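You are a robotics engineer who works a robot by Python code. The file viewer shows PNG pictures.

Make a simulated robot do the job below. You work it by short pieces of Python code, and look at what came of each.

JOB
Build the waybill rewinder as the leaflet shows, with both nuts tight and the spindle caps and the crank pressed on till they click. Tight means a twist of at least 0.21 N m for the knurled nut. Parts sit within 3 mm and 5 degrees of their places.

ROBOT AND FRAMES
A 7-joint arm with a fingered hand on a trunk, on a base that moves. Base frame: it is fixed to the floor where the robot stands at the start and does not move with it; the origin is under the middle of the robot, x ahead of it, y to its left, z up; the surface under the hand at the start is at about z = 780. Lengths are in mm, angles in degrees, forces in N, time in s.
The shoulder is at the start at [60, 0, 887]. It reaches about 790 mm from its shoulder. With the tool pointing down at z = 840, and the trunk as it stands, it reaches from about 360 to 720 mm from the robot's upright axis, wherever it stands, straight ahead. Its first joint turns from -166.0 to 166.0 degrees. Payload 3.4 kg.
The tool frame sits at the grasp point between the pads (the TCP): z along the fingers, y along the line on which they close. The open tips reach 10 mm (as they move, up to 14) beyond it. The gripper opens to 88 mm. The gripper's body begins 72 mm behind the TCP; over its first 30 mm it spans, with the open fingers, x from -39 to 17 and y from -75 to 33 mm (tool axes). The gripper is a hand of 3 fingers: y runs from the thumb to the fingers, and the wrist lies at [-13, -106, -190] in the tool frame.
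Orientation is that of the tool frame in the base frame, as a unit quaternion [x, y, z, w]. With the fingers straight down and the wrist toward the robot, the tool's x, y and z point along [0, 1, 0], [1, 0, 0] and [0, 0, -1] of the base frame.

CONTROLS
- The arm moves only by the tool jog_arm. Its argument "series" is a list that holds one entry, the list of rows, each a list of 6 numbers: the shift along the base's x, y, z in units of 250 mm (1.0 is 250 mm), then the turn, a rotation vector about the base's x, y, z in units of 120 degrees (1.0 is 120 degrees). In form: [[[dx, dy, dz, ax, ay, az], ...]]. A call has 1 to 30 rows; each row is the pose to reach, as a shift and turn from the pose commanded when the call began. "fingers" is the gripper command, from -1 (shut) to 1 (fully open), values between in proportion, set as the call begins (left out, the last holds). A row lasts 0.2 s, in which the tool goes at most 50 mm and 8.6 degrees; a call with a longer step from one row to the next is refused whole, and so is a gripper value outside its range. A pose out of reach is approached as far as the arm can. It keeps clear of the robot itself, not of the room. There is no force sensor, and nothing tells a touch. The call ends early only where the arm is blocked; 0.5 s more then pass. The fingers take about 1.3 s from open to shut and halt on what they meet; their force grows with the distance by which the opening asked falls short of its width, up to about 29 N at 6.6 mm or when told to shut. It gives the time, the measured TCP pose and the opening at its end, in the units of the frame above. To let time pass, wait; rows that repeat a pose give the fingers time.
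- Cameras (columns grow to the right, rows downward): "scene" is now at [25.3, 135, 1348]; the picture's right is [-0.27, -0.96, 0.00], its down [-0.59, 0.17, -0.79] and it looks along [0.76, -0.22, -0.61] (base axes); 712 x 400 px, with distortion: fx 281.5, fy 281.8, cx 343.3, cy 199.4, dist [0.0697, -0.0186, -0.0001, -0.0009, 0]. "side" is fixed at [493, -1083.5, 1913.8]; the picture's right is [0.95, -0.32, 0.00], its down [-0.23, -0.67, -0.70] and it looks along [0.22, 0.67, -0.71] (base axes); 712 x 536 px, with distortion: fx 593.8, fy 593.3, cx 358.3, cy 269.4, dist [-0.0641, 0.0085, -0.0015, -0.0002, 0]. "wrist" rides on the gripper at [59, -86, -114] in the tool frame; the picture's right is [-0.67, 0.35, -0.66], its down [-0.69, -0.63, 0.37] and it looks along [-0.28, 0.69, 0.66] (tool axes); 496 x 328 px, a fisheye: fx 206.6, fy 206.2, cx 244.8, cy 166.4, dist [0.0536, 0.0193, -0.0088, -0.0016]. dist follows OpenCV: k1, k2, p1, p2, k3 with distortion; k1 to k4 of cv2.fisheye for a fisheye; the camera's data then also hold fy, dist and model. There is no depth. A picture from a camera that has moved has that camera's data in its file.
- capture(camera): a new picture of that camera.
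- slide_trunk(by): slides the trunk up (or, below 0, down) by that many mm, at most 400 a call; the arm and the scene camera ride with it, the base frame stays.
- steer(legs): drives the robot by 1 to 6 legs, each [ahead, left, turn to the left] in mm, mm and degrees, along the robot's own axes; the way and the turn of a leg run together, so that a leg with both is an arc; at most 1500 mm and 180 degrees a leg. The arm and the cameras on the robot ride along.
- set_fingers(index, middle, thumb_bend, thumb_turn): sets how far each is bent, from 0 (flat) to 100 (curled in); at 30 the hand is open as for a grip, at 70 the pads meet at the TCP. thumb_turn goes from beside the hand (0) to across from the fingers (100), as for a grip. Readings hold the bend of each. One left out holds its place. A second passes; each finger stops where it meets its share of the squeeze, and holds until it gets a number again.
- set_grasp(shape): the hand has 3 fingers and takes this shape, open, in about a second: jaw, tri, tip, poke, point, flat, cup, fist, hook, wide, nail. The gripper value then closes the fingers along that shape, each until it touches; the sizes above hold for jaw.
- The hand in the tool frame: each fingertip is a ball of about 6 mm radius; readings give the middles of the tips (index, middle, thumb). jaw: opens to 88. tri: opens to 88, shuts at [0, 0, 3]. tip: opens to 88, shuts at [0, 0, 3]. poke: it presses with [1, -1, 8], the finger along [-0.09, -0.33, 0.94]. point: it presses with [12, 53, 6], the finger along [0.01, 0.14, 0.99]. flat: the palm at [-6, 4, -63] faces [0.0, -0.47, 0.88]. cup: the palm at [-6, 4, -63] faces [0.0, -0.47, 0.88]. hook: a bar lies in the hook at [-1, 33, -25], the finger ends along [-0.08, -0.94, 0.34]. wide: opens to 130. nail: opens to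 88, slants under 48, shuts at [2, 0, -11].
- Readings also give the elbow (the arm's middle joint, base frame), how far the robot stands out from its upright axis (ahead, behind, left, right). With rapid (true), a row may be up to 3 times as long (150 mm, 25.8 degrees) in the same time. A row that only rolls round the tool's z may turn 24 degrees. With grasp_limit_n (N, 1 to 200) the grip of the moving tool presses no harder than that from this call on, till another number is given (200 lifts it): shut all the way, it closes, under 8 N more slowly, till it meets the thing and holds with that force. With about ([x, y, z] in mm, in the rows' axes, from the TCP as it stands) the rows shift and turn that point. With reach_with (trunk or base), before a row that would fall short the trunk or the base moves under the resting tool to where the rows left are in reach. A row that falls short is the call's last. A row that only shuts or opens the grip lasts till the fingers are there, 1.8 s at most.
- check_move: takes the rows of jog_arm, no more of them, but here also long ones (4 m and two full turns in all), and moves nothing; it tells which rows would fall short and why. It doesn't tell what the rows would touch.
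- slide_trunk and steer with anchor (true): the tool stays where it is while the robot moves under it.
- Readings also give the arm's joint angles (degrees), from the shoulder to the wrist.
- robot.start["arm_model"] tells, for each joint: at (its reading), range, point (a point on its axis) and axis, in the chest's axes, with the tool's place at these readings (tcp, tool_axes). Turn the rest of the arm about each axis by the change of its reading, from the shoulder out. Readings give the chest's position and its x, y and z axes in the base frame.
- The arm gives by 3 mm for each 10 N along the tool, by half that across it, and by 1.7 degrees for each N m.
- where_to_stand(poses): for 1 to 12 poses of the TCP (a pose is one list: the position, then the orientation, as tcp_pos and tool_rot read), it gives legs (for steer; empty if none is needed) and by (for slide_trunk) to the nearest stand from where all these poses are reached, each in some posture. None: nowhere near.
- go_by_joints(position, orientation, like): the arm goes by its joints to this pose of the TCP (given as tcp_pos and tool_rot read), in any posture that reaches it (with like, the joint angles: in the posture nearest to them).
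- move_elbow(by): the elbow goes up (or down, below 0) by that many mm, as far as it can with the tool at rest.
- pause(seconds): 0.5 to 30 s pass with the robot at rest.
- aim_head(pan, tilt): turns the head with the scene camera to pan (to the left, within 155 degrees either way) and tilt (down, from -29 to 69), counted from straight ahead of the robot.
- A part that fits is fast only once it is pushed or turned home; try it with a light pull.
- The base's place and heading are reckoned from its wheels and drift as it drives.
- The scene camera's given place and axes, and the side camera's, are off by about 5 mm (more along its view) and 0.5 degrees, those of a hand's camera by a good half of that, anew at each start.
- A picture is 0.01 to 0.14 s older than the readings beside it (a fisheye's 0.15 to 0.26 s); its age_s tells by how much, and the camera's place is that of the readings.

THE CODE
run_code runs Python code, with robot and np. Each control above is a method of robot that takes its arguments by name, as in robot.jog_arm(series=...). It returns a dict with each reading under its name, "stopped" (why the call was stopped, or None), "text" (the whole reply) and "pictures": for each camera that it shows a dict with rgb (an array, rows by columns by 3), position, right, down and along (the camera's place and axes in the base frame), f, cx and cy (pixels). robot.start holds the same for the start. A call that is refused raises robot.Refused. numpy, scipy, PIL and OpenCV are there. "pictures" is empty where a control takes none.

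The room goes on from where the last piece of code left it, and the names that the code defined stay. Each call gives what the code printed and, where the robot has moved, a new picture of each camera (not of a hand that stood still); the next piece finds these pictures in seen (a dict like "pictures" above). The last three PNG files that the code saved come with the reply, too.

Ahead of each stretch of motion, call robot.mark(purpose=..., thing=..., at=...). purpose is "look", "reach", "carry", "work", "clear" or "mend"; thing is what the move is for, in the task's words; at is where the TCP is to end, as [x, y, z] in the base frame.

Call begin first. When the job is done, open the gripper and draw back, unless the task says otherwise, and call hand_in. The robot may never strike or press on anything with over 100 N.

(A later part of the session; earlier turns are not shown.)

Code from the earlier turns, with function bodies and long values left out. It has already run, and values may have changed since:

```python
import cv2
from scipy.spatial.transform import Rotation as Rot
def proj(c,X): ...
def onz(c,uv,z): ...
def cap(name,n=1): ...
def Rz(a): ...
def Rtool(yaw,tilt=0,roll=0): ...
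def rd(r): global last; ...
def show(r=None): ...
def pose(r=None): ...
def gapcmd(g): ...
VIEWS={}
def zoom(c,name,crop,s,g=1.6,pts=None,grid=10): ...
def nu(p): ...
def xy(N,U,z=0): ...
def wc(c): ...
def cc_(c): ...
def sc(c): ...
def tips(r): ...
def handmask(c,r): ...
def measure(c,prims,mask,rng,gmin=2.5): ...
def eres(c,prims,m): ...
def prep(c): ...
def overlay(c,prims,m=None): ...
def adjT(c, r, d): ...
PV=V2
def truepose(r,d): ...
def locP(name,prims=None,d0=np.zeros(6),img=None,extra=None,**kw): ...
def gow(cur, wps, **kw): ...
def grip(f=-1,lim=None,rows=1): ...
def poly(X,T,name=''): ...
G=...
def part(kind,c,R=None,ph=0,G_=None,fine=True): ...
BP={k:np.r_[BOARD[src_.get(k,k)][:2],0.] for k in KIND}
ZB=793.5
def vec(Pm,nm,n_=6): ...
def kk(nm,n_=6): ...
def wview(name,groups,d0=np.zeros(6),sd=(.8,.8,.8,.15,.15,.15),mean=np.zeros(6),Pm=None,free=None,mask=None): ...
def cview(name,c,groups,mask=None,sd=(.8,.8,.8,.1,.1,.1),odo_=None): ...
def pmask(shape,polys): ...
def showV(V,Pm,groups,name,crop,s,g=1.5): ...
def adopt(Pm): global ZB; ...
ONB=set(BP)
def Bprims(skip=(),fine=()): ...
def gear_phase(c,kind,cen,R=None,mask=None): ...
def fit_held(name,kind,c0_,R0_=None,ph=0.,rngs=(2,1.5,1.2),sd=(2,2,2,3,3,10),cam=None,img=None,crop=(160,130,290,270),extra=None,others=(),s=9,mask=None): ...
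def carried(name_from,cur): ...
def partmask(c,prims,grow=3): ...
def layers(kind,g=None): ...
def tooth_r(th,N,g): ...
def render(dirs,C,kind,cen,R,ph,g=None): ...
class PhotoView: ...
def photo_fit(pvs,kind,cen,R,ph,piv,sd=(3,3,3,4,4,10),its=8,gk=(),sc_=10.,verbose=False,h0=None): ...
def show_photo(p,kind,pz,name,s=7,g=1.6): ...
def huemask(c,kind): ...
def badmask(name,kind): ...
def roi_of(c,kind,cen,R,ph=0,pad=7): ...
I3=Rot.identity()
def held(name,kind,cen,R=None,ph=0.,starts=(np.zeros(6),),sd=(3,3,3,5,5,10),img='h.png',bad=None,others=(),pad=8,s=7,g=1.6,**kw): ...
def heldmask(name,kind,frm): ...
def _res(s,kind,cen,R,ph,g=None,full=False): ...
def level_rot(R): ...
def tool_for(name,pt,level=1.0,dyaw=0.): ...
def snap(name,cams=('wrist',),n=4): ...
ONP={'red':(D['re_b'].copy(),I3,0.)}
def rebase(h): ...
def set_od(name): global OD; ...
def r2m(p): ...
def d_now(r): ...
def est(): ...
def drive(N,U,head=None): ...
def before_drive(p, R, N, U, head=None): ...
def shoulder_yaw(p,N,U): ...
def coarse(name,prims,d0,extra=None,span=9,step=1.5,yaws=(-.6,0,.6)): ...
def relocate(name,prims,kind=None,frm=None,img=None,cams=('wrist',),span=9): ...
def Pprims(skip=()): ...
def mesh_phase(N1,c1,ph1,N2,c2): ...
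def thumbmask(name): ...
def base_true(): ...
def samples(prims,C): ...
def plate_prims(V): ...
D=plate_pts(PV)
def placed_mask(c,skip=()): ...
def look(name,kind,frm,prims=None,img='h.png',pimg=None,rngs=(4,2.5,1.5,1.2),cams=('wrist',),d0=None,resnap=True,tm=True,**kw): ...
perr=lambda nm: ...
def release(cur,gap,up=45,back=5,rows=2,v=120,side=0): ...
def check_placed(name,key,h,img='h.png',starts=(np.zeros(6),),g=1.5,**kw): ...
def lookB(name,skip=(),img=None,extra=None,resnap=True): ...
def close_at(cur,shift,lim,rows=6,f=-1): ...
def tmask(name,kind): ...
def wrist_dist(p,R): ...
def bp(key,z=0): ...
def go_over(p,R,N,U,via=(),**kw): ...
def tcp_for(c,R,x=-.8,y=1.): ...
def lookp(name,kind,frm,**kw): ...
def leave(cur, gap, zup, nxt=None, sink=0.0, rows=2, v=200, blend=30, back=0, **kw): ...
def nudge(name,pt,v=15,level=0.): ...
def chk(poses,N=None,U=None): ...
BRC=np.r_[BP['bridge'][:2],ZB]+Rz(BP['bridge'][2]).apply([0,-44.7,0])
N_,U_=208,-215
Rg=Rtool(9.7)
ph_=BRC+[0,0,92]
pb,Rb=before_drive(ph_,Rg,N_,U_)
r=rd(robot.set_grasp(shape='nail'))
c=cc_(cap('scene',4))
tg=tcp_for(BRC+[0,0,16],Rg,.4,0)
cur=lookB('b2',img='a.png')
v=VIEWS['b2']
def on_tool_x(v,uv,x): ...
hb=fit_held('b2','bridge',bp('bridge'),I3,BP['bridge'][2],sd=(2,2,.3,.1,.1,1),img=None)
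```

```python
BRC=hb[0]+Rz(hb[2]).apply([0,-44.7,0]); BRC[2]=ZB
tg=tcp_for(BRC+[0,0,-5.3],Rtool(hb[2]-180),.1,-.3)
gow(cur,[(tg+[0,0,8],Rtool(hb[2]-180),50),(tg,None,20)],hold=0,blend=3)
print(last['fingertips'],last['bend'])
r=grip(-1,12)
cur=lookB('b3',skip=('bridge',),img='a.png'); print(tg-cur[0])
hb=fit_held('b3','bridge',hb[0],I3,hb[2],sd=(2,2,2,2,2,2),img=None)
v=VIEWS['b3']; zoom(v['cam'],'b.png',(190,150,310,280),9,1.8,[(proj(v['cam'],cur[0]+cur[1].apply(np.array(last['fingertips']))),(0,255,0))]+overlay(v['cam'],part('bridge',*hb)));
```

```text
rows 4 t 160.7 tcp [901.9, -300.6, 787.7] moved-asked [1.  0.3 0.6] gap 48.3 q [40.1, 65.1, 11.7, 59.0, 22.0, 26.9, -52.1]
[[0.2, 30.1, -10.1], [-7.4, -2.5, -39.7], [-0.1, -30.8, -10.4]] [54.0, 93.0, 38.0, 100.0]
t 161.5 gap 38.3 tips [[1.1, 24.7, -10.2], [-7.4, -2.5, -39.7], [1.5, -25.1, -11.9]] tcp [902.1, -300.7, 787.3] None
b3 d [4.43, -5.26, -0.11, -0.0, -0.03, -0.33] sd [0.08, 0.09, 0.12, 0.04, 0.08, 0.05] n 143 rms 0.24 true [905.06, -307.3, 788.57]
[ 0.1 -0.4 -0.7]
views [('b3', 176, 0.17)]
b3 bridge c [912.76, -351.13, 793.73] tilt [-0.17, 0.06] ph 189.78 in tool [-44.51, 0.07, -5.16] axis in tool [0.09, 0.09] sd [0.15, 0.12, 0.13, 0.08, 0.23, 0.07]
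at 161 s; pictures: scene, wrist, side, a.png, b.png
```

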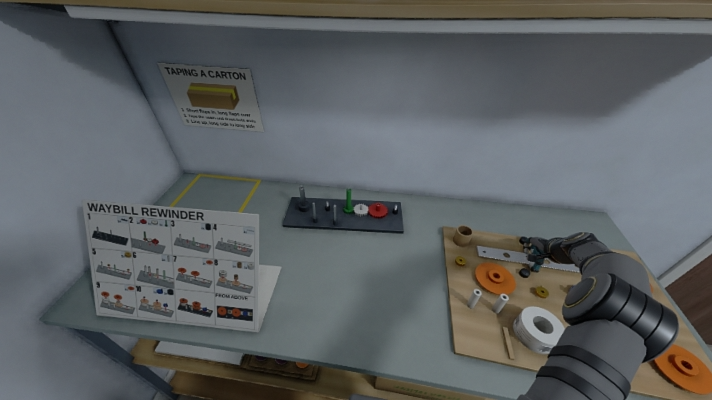

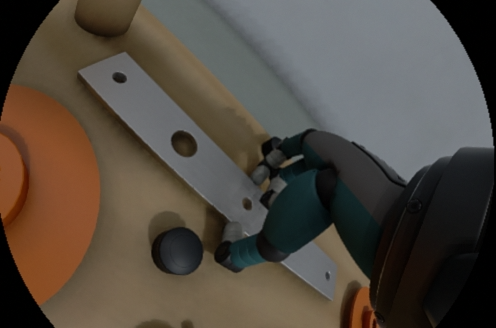

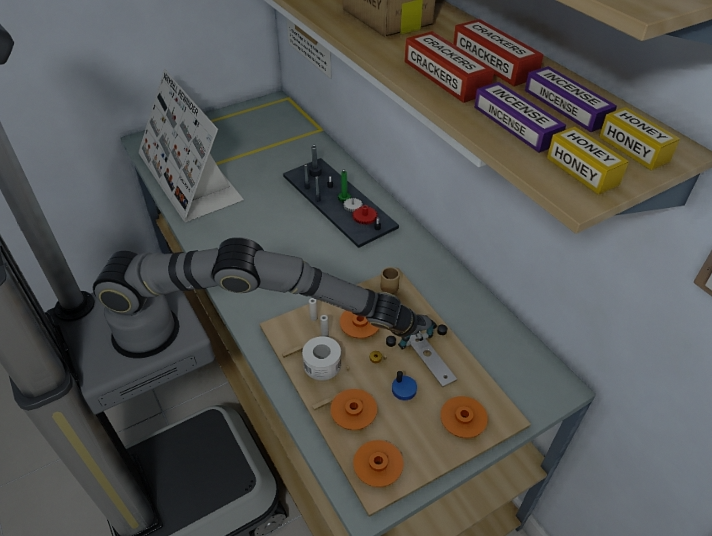

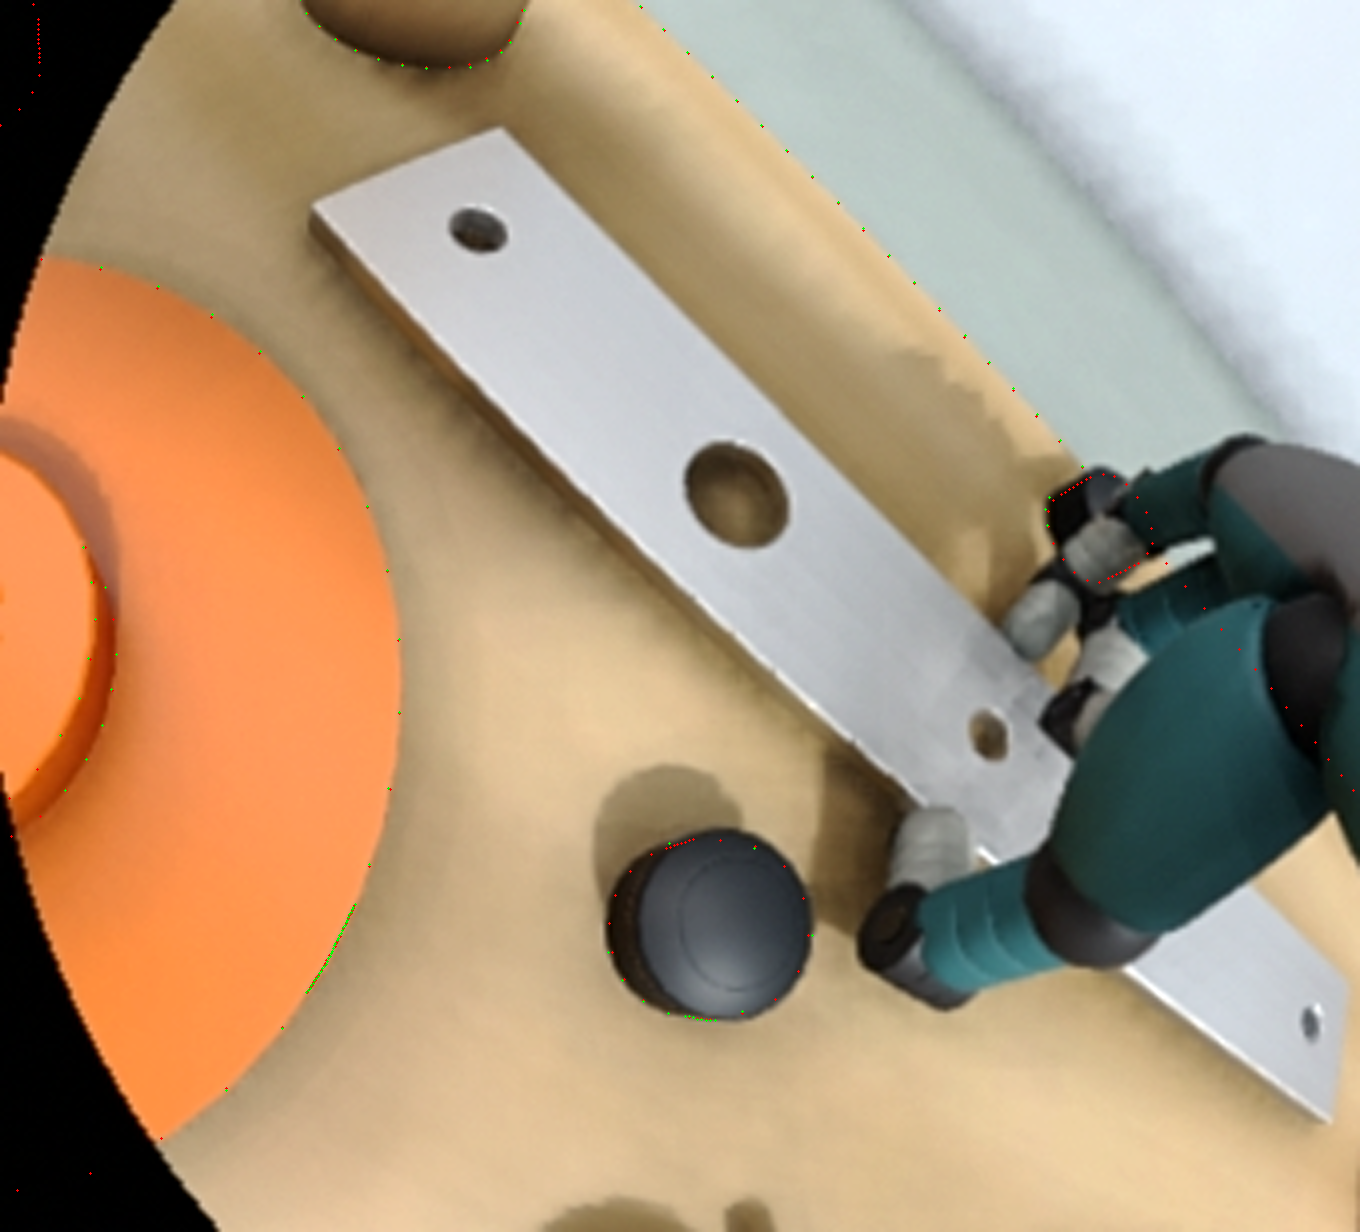

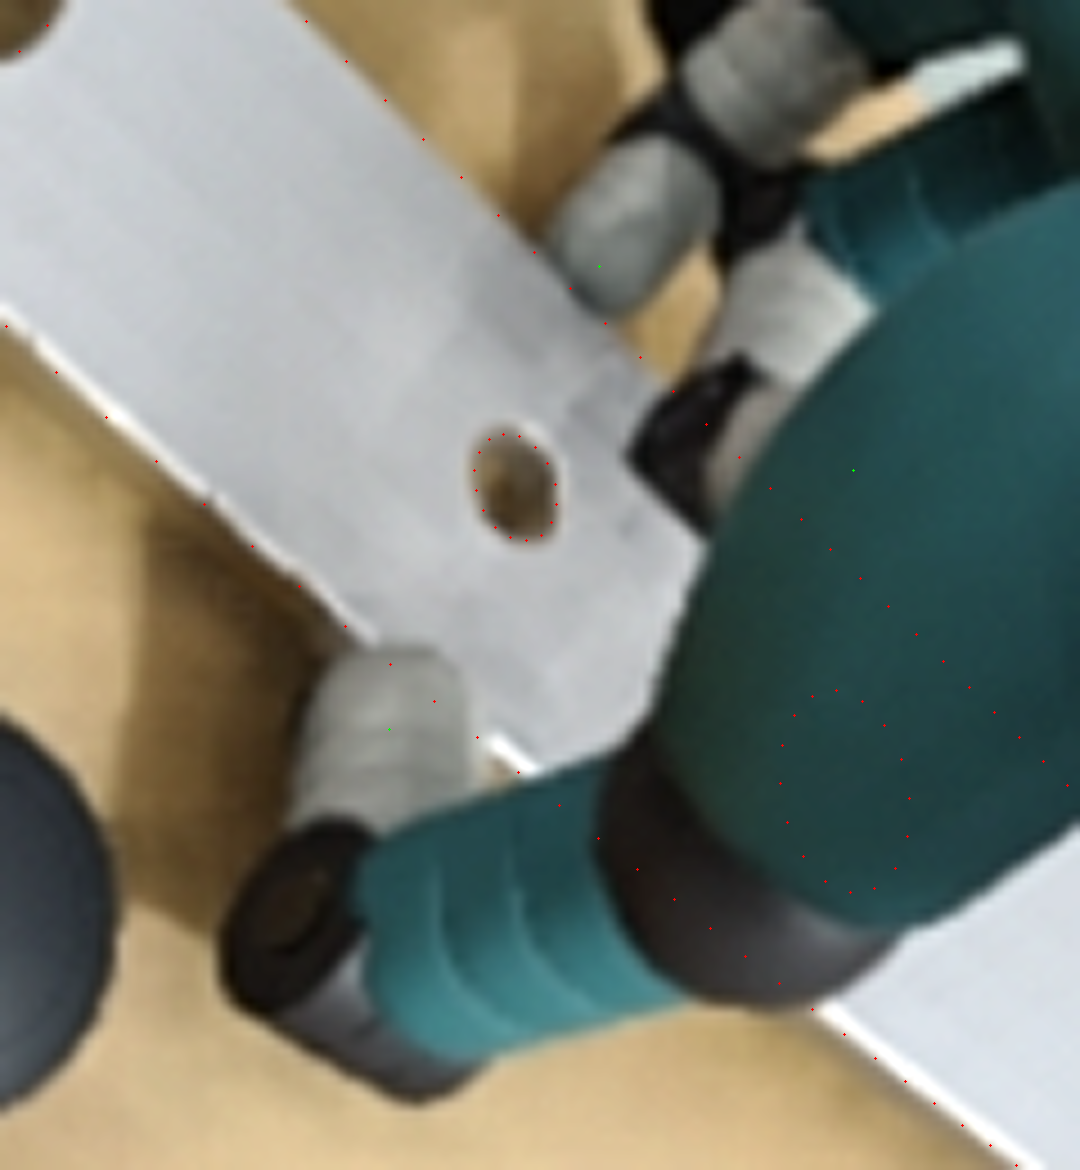

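```python
ONB.discard('bridge')
robot.mark(purpose='carry',thing='bridge',at=xy(640,-90,779).round().tolist())
gow(cur,[(cur[0]+[0,0,12],None)],v=35,hold=1); print(last['fingertips'],last['bend'])
def brmask(c,h,grow=4):
    Q=h[1]*Rz(h[2]); t=np.linspace(0,1,12); m=np.zeros(c['rgb'].shape[:2],np.uint8); A=np.linspace(G['br_L'],-G['br_R'],15)
    for a0,a1 in zip(A[:-1],A[1:]):
        X=np.array([h[0]+Q.apply([b,a,z]) for a in(a0,a1) for b in(-20,20) for z in(0,5.2)]); cv2.fillConvexPoly(m,cv2.convexHull(np.int32(np.round(proj(c,X)))),1)
    return cv2.dilate(m,np.ones((2*grow+1,2*grow+1),np.uint8))
def nailmask(c,r):
    m=handmask(c,r); uv=proj(c,tips(r)); p,R=pose(r)
    for k,s_ in((0,1),(2,-1)):
        t=np.array(r['fingertips'][k]); q=proj(c,p+R.apply(np.array([t,t+[0,s_*17,-11]]))); cv2.line(m,tuple(np.int32(q[0])),tuple(np.int32(q[1])),1,26); 
        if k==2: cv2.line(m,tuple(np.int32(q[1])),(275,243),1,32)
    return m
def look_br(name,frm,prims,img='a.png',sd=(2,2,2,3,3,2),rngs=(4,2.5,1.5,1.2),resnap=True,placed=False,cams=('wrist',),crop=(0,20,350,328),s=4):
    if resnap: snap(name,cams)
    v=VIEWS[name]; d0=d_now(v['r']); c0=wc(v['wrist']); c=adjT(c0,v['r'],d0); nm=nailmask(c0,v['r']); ex=brmask(c,carried(frm,truepose(v['r'],d0)),6)|nm
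    if placed: ex|=placed_mask(c)
    cur=locP(name,prims,d0,extra=ex,rngs=rngs,prior=np.array([3,3,1.5,.12,.12,.3])); set_od(name)
    h=fit_held(name,'bridge',*carried(frm,cur),rngs=(4,2.5,1.5,1.2),sd=sd,mask=nm,img=None)
    if img: zoom(v['cam'],img,crop,s,1.7,overlay(v['cam'],(prims or plate_prims(PV)))+[(x[0],(0,255,255)) for x in overlay(v['cam'],part('bridge',*h))])
    return cur
cur=look_br('b4','b3',Bprims())
```

```text
rows 3 t 162.5 tcp [900.3, -300.9, 798.7] moved-asked [-1.8 -0.2 -0.6] gap 34.3 q [40.0, 63.6, 11.4, 59.6, 21.8, 27.6, -51.5]
[[0.7, 22.9, -10.5], [-6.6, -3.7, -46.5], [1.5, -25.1, -11.9]] [64.0, 99.0, 42.0, 100.0]
b4 d [4.3, -6.46, -0.2, -0.02, -0.08, -0.56] sd [0.09, 0.07, 0.11, 0.04, 0.08, 0.04] n 167 rms 0.22 true [904.72, -307.61, 797.98]
views [('b4', 114, 0.19)]
b4 bridge c [911.43, -351.15, 803.08] tilt [0.85, 0.92] ph 190.56 in tool [-44.05, -0.79, -5.11] axis in tool [0.77, 1.19] sd [0.29, 0.13, 0.3, 0.15, 0.42, 0.12]
at 163 s; pictures: scene, wrist, side, a.png
```

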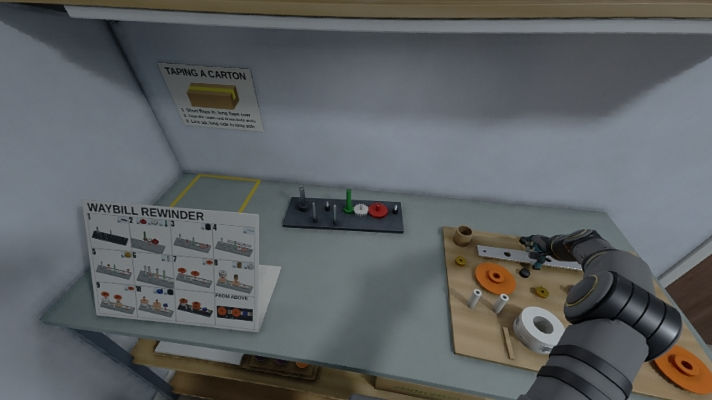

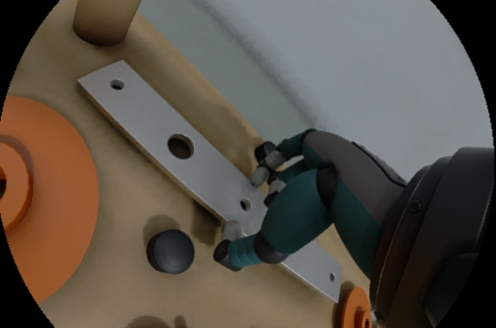

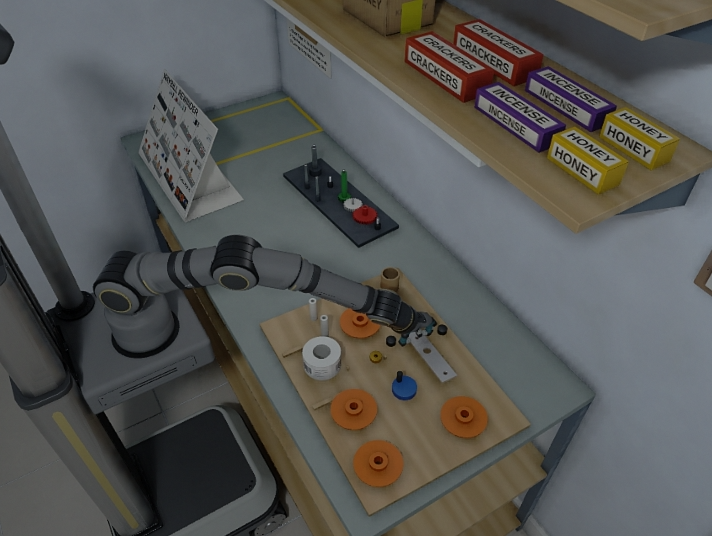

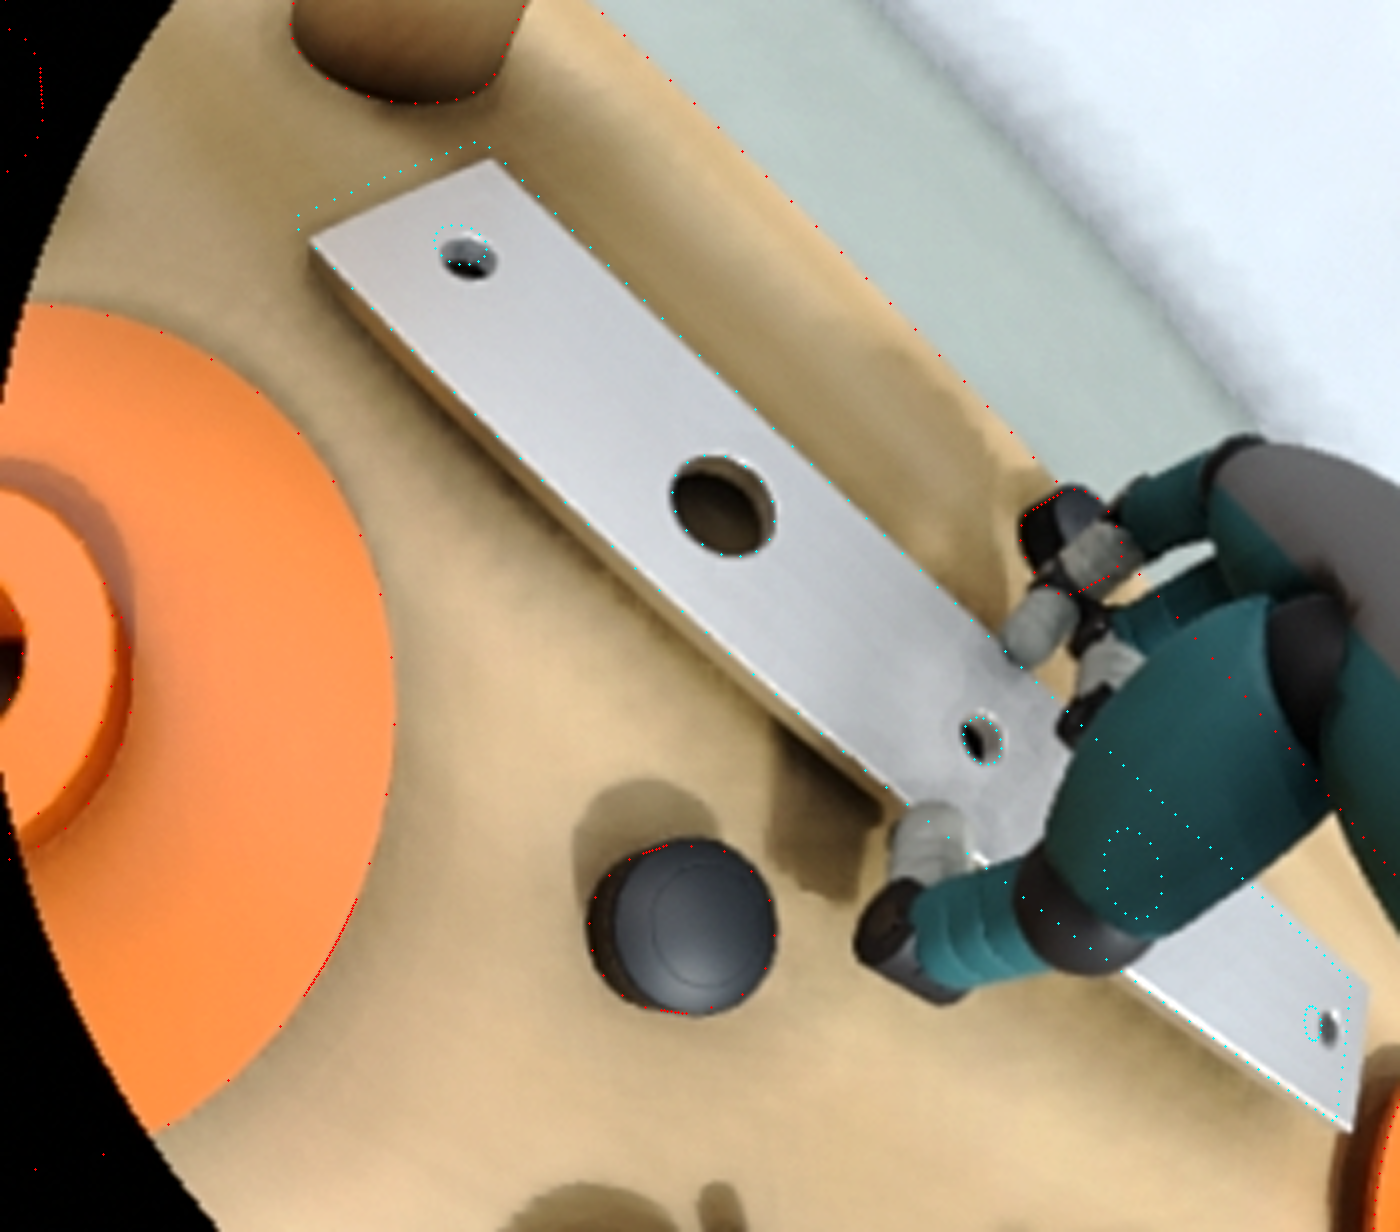

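```python
def pitched(h,tp,tR,ang,dz=0,pv=(0,0,-8)):
    piv=tp+tR.apply(pv); Q=Rot.from_rotvec(tR.apply([0,1,0])*np.radians(ang)); return piv+Q.apply(h[0]-piv)+[0,0,dz],Q*h[1],h[2]
def br_ends(h): Q=h[1]*Rz(h[2]); return [np.round(h[0]+Q.apply([0,a,0]),1).tolist() for a in(93,-44.7,-183)]
def br_score(v,h,mask):
    pr=part('bridge',*h); m=measure(prep(v['cam']),pr,mask,1.2); e=eres(v['cam'],pr,m); return (np.abs(e)<.5).sum()
import io,contextlib
def fit_br(name,h0,angs=(-6,-3,0,3,6),mask=None,sd=(2,2,2,3,3,2),others=()):
    v=VIEWS[name]; mask=nailmask(wc(v['wrist']),v['r']) if mask is None else mask; rs=[]
    for a in angs:
        with contextlib.redirect_stdout(io.StringIO()):
            h=fit_held(name,'bridge',*pitched(h0,*v['true'],a),rngs=(4,2.5,1.5,1.2),sd=sd,mask=mask,img=None,others=others)
        rs.append((br_score(v,h,mask),h))
    print([r[0] for r in rs]); h=max(rs,key=lambda r:r[0])[1]
    h=fit_held(name,'bridge',*h,rngs=(1.5,1.2),sd=sd,mask=mask,img=None,others=others); print('  ends',br_ends(h)); return h
h=fit_br('b4',carried('b3',cur))
v=VIEWS['b4']; zoom(v['cam'],'a.png',(50,20,350,310),4,1.7,[(x[0],(0,255,255)) for x in overlay(v['cam'],part('bridge',*h))]);
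c=sc(cap('side',4)); zoom(c,'b.png',(370,285,480,395),9,1.8,overlay(c,part('bridge',*h)));
```

```text
[np.int64(60), np.int64(169), np.int64(103), np.int64(76), np.int64(23)]
views [('b4', 175, 0.17)]
b4 bridge c [910.99, -351.43, 804.64] tilt [-1.17, 3.07] ph 189.12 in tool [-44.24, -1.26, -6.67] axis in tool [3.23, -0.44] sd [0.14, 0.12, 0.12, 0.08, 0.24, 0.07]
  ends [[925.5, -443.1, 809.9], [904.0, -307.3, 802.1], [882.4, -171.0, 794.4]]
at 163 s; pictures: a.png, b.png
```

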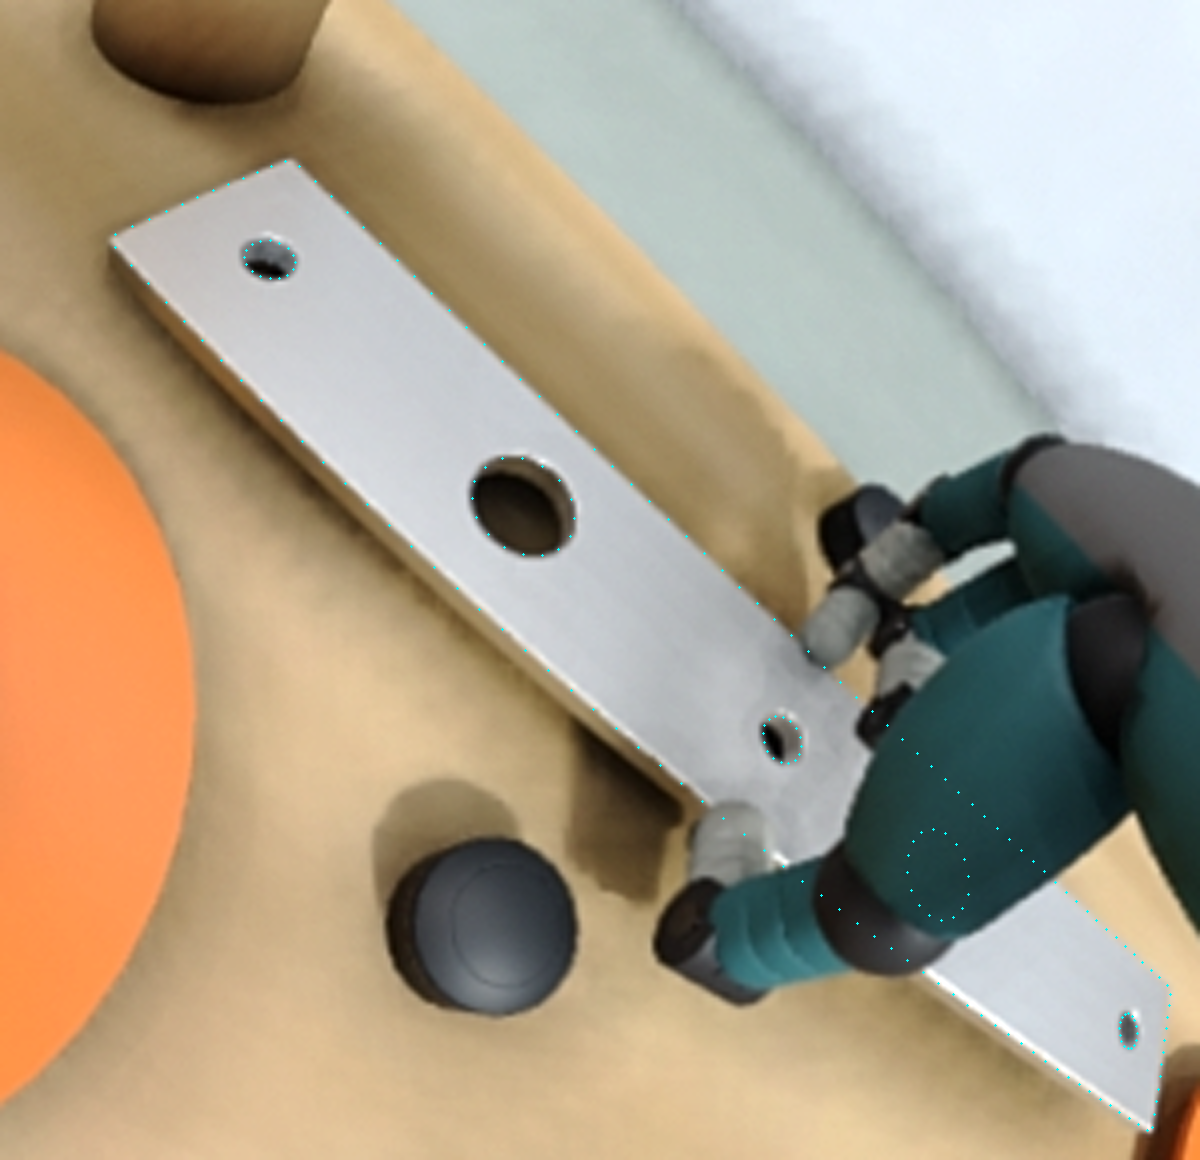

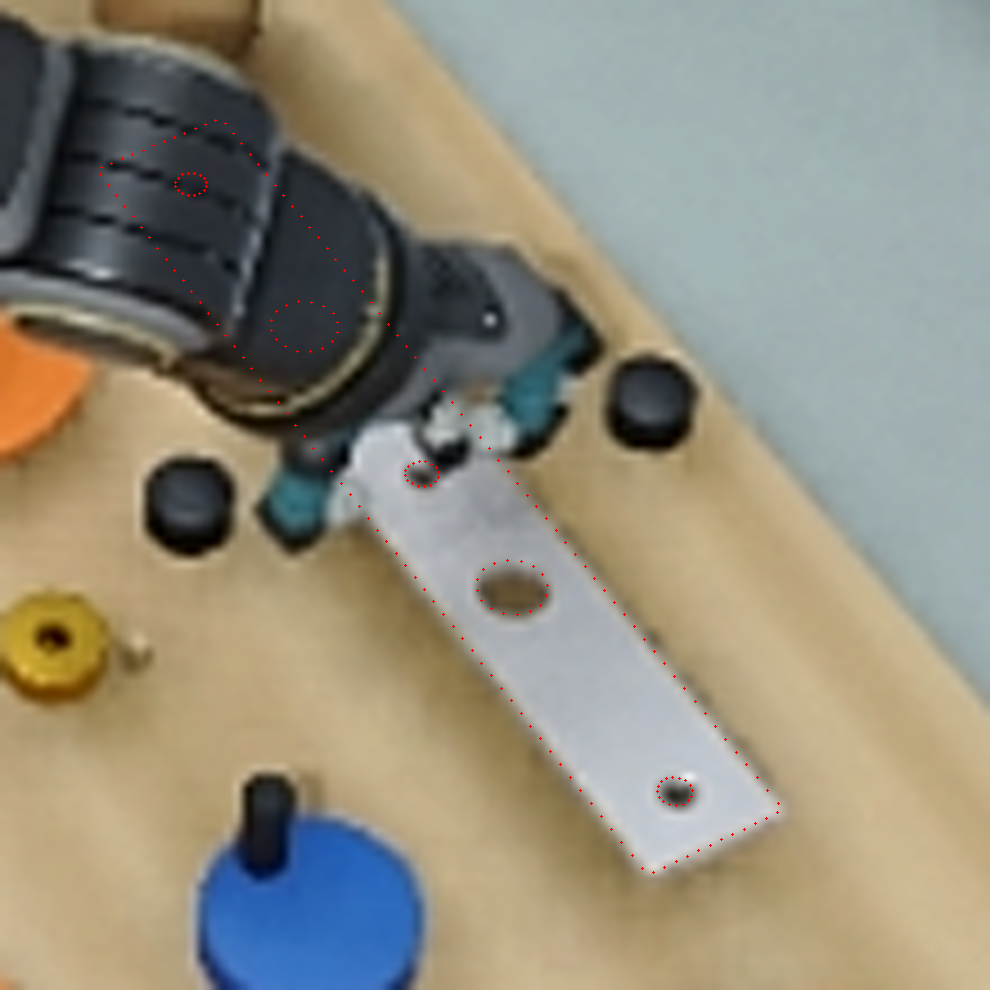

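```python
gow(cur,[(cur[0]+[0,0,15],None)],v=35,hold=1); print(last['fingertips'],last['bend'])
def look_br(name,frm,prims,img='a.png',angs=(-4,-2,0,2,4),sd=(2,2,2,3,3,2),rngs=(4,2.5,1.5,1.2),resnap=True,placed=False,cams=('wrist',),crop=(0,20,350,328),s=4,mk=nailmask):
    if resnap: snap(name,cams)
    v=VIEWS[name]; d0=d_now(v['r']); c0=wc(v['wrist']); c=adjT(c0,v['r'],d0); nm=mk(c0,v['r']); ex=brmask(c,carried(frm,truepose(v['r'],d0)),6)|nm
    if placed: ex|=placed_mask(c)
    if prims=='none': v['d']=d0; v['cam']=c; v['true']=cur=truepose(v['r'],d0); prims=[]
    else: cur=locP(name,prims,d0,extra=ex,rngs=rngs,prior=np.array([3,3,1.5,.12,.12,.3])); set_od(name); prims=prims or plate_prims(PV)
    h=fit_br(name,carried(frm,cur),angs,nm,sd)
    if img: zoom(v['cam'],img,crop,s,1.7,(overlay(v['cam'],prims) if prims else [])+[(x[0],(0,255,255)) for x in overlay(v['cam'],part('bridge',*h))])
    return cur
cur=look_br('b5','b4',Bprims(),angs=(-9,-6,-3,0,3))
```

```text
rows 3 t 163.5 tcp [901.1, -301.2, 813.9] moved-asked [ 0.8 -0.3  0.2] gap 34.7 q [39.7, 61.6, 11.0, 60.2, 21.6, 28.8, -50.4]
[[0.7, 22.9, -10.5], [-6.9, -1.6, -49.0], [1.5, -25.1, -11.9]] [64.0, 100.0, 42.0, 100.0]
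b5 d [3.59, -6.08, -1.21, 0.01, -0.01, -0.5] sd [0.09, 0.07, 0.09, 0.03, 0.08, 0.03] n 216 rms 0.3 true [905.08, -307.03, 813.28]
[np.int64(27), np.int64(56), np.int64(50), np.int64(167), np.int64(99)]
views [('b5', 176, 0.18)]
b5 bridge c [911.94, -350.74, 820.18] tilt [-0.71, 3.66] ph 189.36 in tool [-44.23, -0.76, -7.0] axis in tool [3.85, 0.04] sd [0.15, 0.12, 0.12, 0.08, 0.25, 0.07]
  ends [[927.0, -442.3, 826.2], [904.7, -306.7, 817.3], [882.2, -170.6, 808.3]]
at 164 s; pictures: scene, wrist, side, a.png
```

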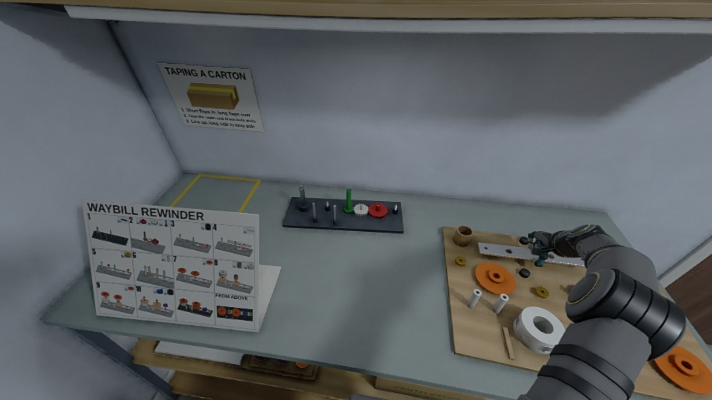

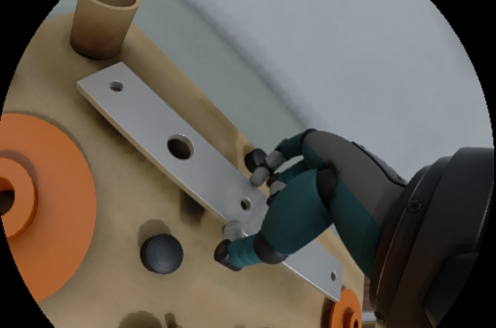

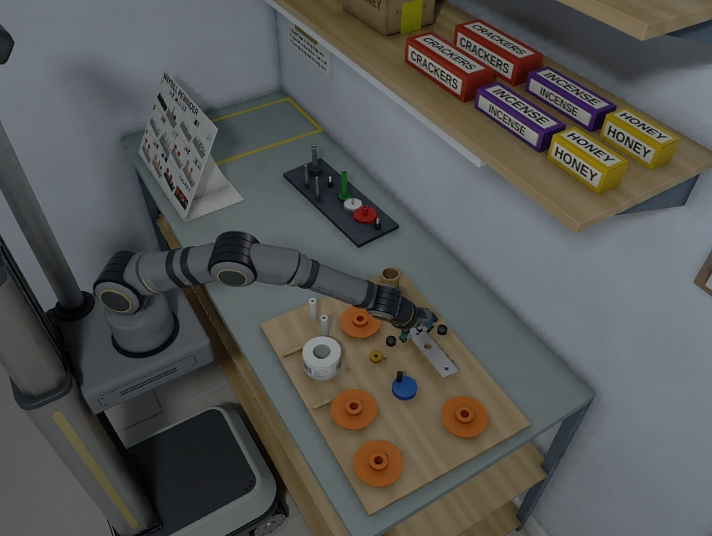

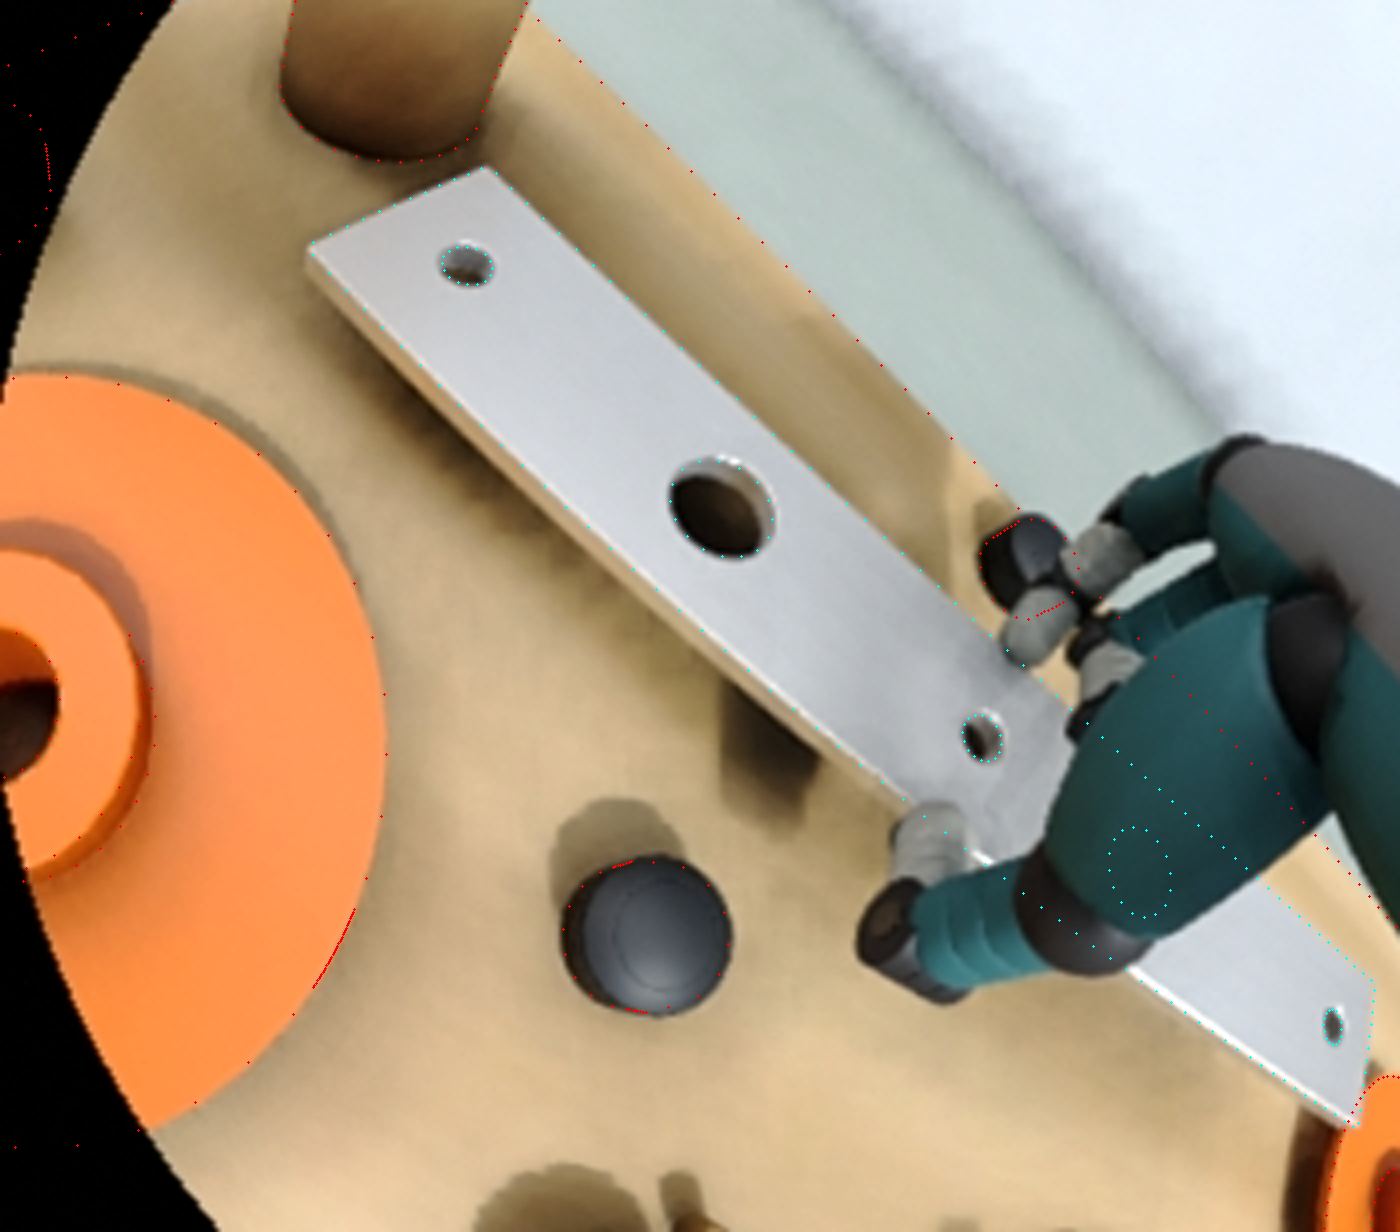

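```python
ZT=783.
Lq=level_rot(VIEWS['b5']['held'][1]); R1=Lq*cur[1]
yw=120-9.7
SP=xy(640,-90,0)
gow(cur,[(cur[0]+[0,0,80],R1),(xy(730,-300,898),Rz(yw*.5)*R1),(xy(650,-120,885),Rz(yw*.93)*R1),(SP+[0,0,820],Rz(yw)*R1,120)],v=170,acc=250,blend=40,hold=1)
show(); print(last['fingertips'])
cur=look_br('b6','b5','none',angs=(-6,-3,0,3),cams=('wrist','side','scene'))
```

```text
rows 22 t 169.2 tcp [640.9, 59.0, 820.3] moved-asked [ 0.8  0.3 -0.3] gap 33.3 q [27.6, 49.4, 40.8, 96.5, 6.5, 54.6, -105.0]
t 169.2 tcp [640.9, 59.0, 820.3] rot [-0.262, 0.965, -0.01, -0.034] gap 33.3 bend [64.0, 100.0, 43.0, 100.0] 
  q [27.6, 49.4, 40.8, 96.5, 6.5, 54.6, -105.0] base [245.6, -163.6, 13.4] chest [245.5, -161.4, 1039.4] stopped None
[[0.7, 22.9, -10.5], [-6.9, -1.6, -49.0], [0.7, -23.4, -11.4]]
[np.int64(35), np.int64(25), np.int64(24), np.int64(22)]
views [('b6', 39, 0.36)]
b6 bridge c [686.64, 74.67, 828.16] tilt [-3.68, -7.26] ph 188.54 in tool [-43.14, -2.57, -11.6] axis in tool [10.76, -4.67] sd [0.26, 0.55, 0.6, 1.28, 0.59, 0.26]
  ends [[768.3, 117.9, 839.0], [647.4, 53.9, 822.9], [526.0, -10.3, 806.8]]
at 169 s; pictures: scene, wrist, side, a.png
```

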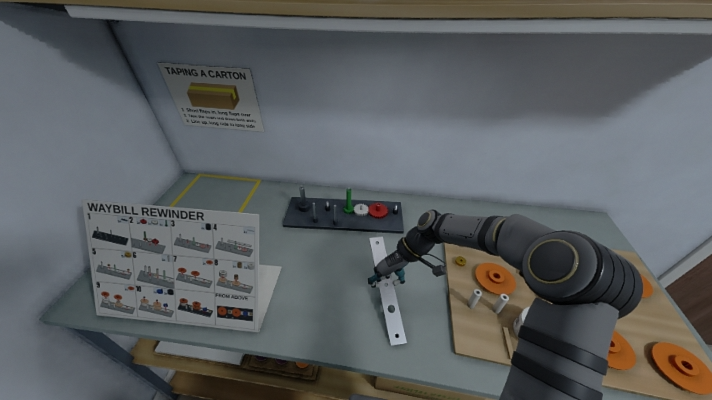

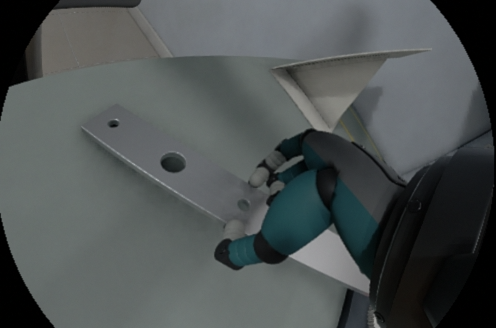

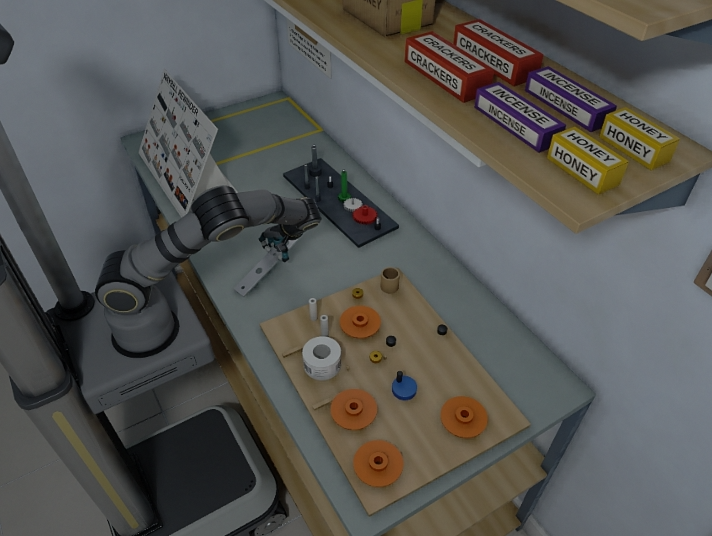

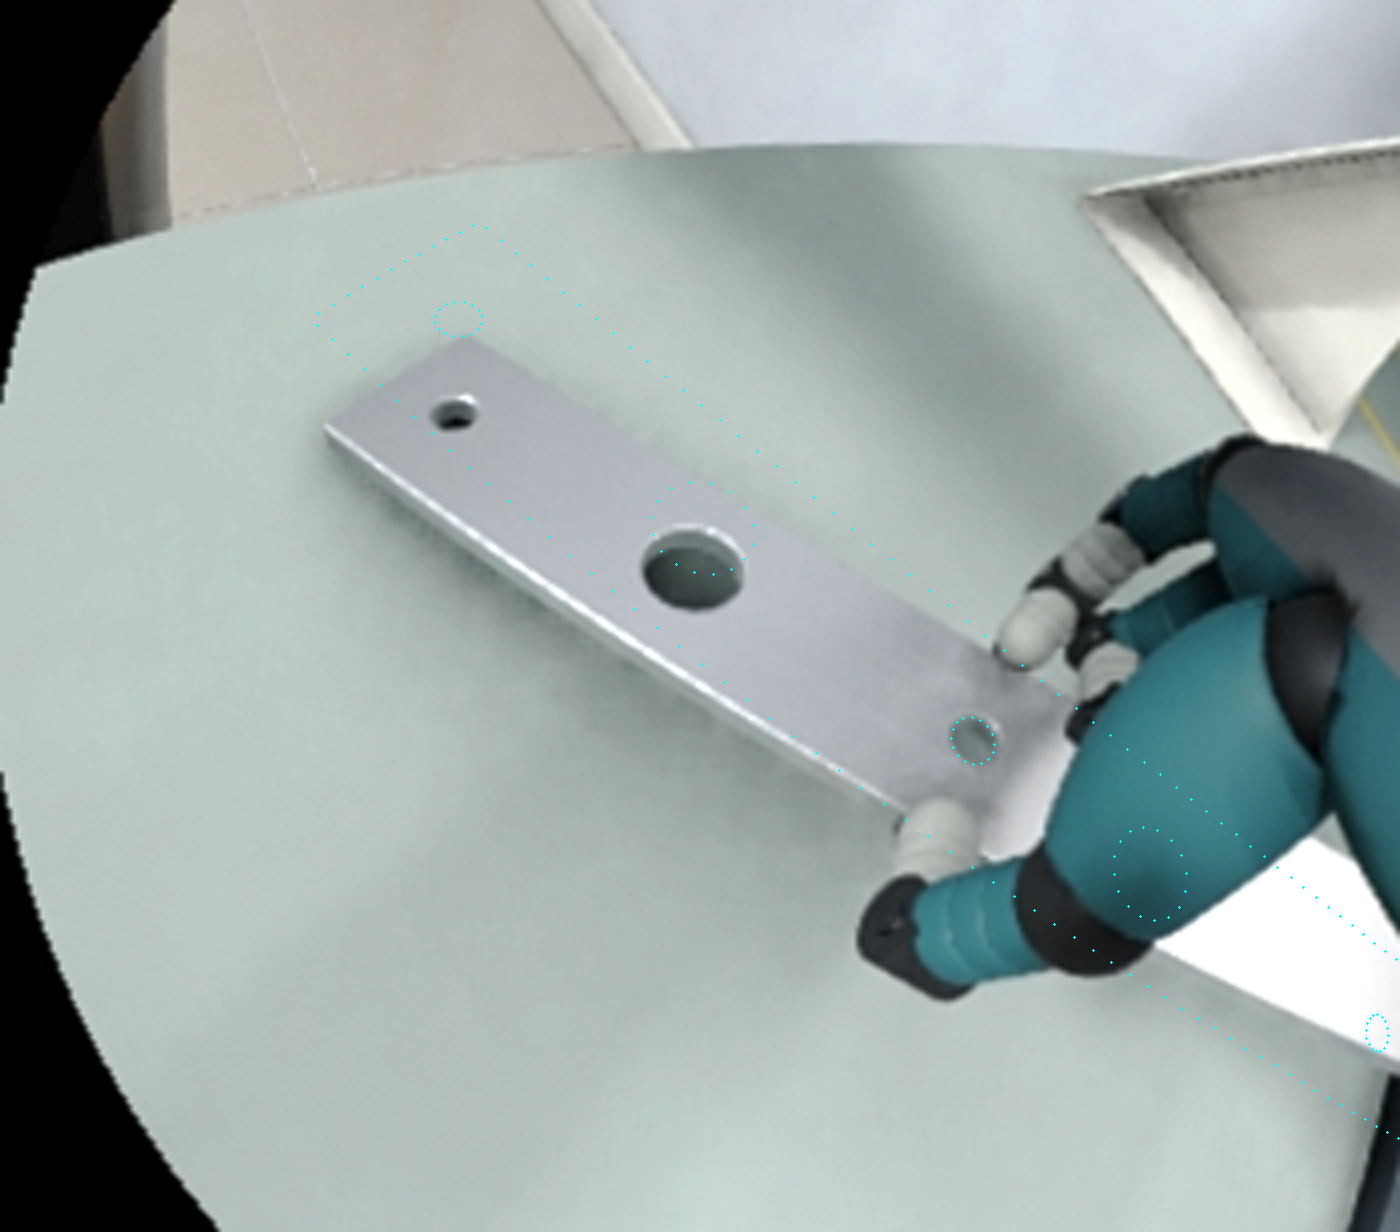

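```python
h=fit_br('b6',carried('b5',cur),angs=(-24,-21,-18,-15,-12))
v=VIEWS['b6']; zoom(v['cam'],'a.png',(50,60,390,328),4,1.7,[(x[0],(0,255,255)) for x in overlay(v['cam'],part('bridge',*h))]);
c=sc(v['side']); zoom(c,'b.png',(220,200,330,305),9,1.8,overlay(c,part('bridge',*h)));
c=cc_(v['scene']); zoom(c,'c.png',(340,225,450,355),8,1.5,overlay(c,part('bridge',*h)));
```

```text
[np.int64(33), np.int64(71), np.int64(106), np.int64(97), np.int64(49)]
views [('b6', 110, 0.19)]
b6 bridge c [685.34, 77.91, 833.07] tilt [-14.3, -8.09] ph 189.94 in tool [-43.27, 0.87, -16.55] axis in tool [20.24, -0.12] sd [0.27, 0.66, 0.63, 0.54, 0.5, 0.31]
  ends [[762.6, 122.2, 859.7], [648.2, 56.6, 820.3], [533.2, -9.3, 780.6]]
at 169 s; pictures: a.png, b.png, c.png
```

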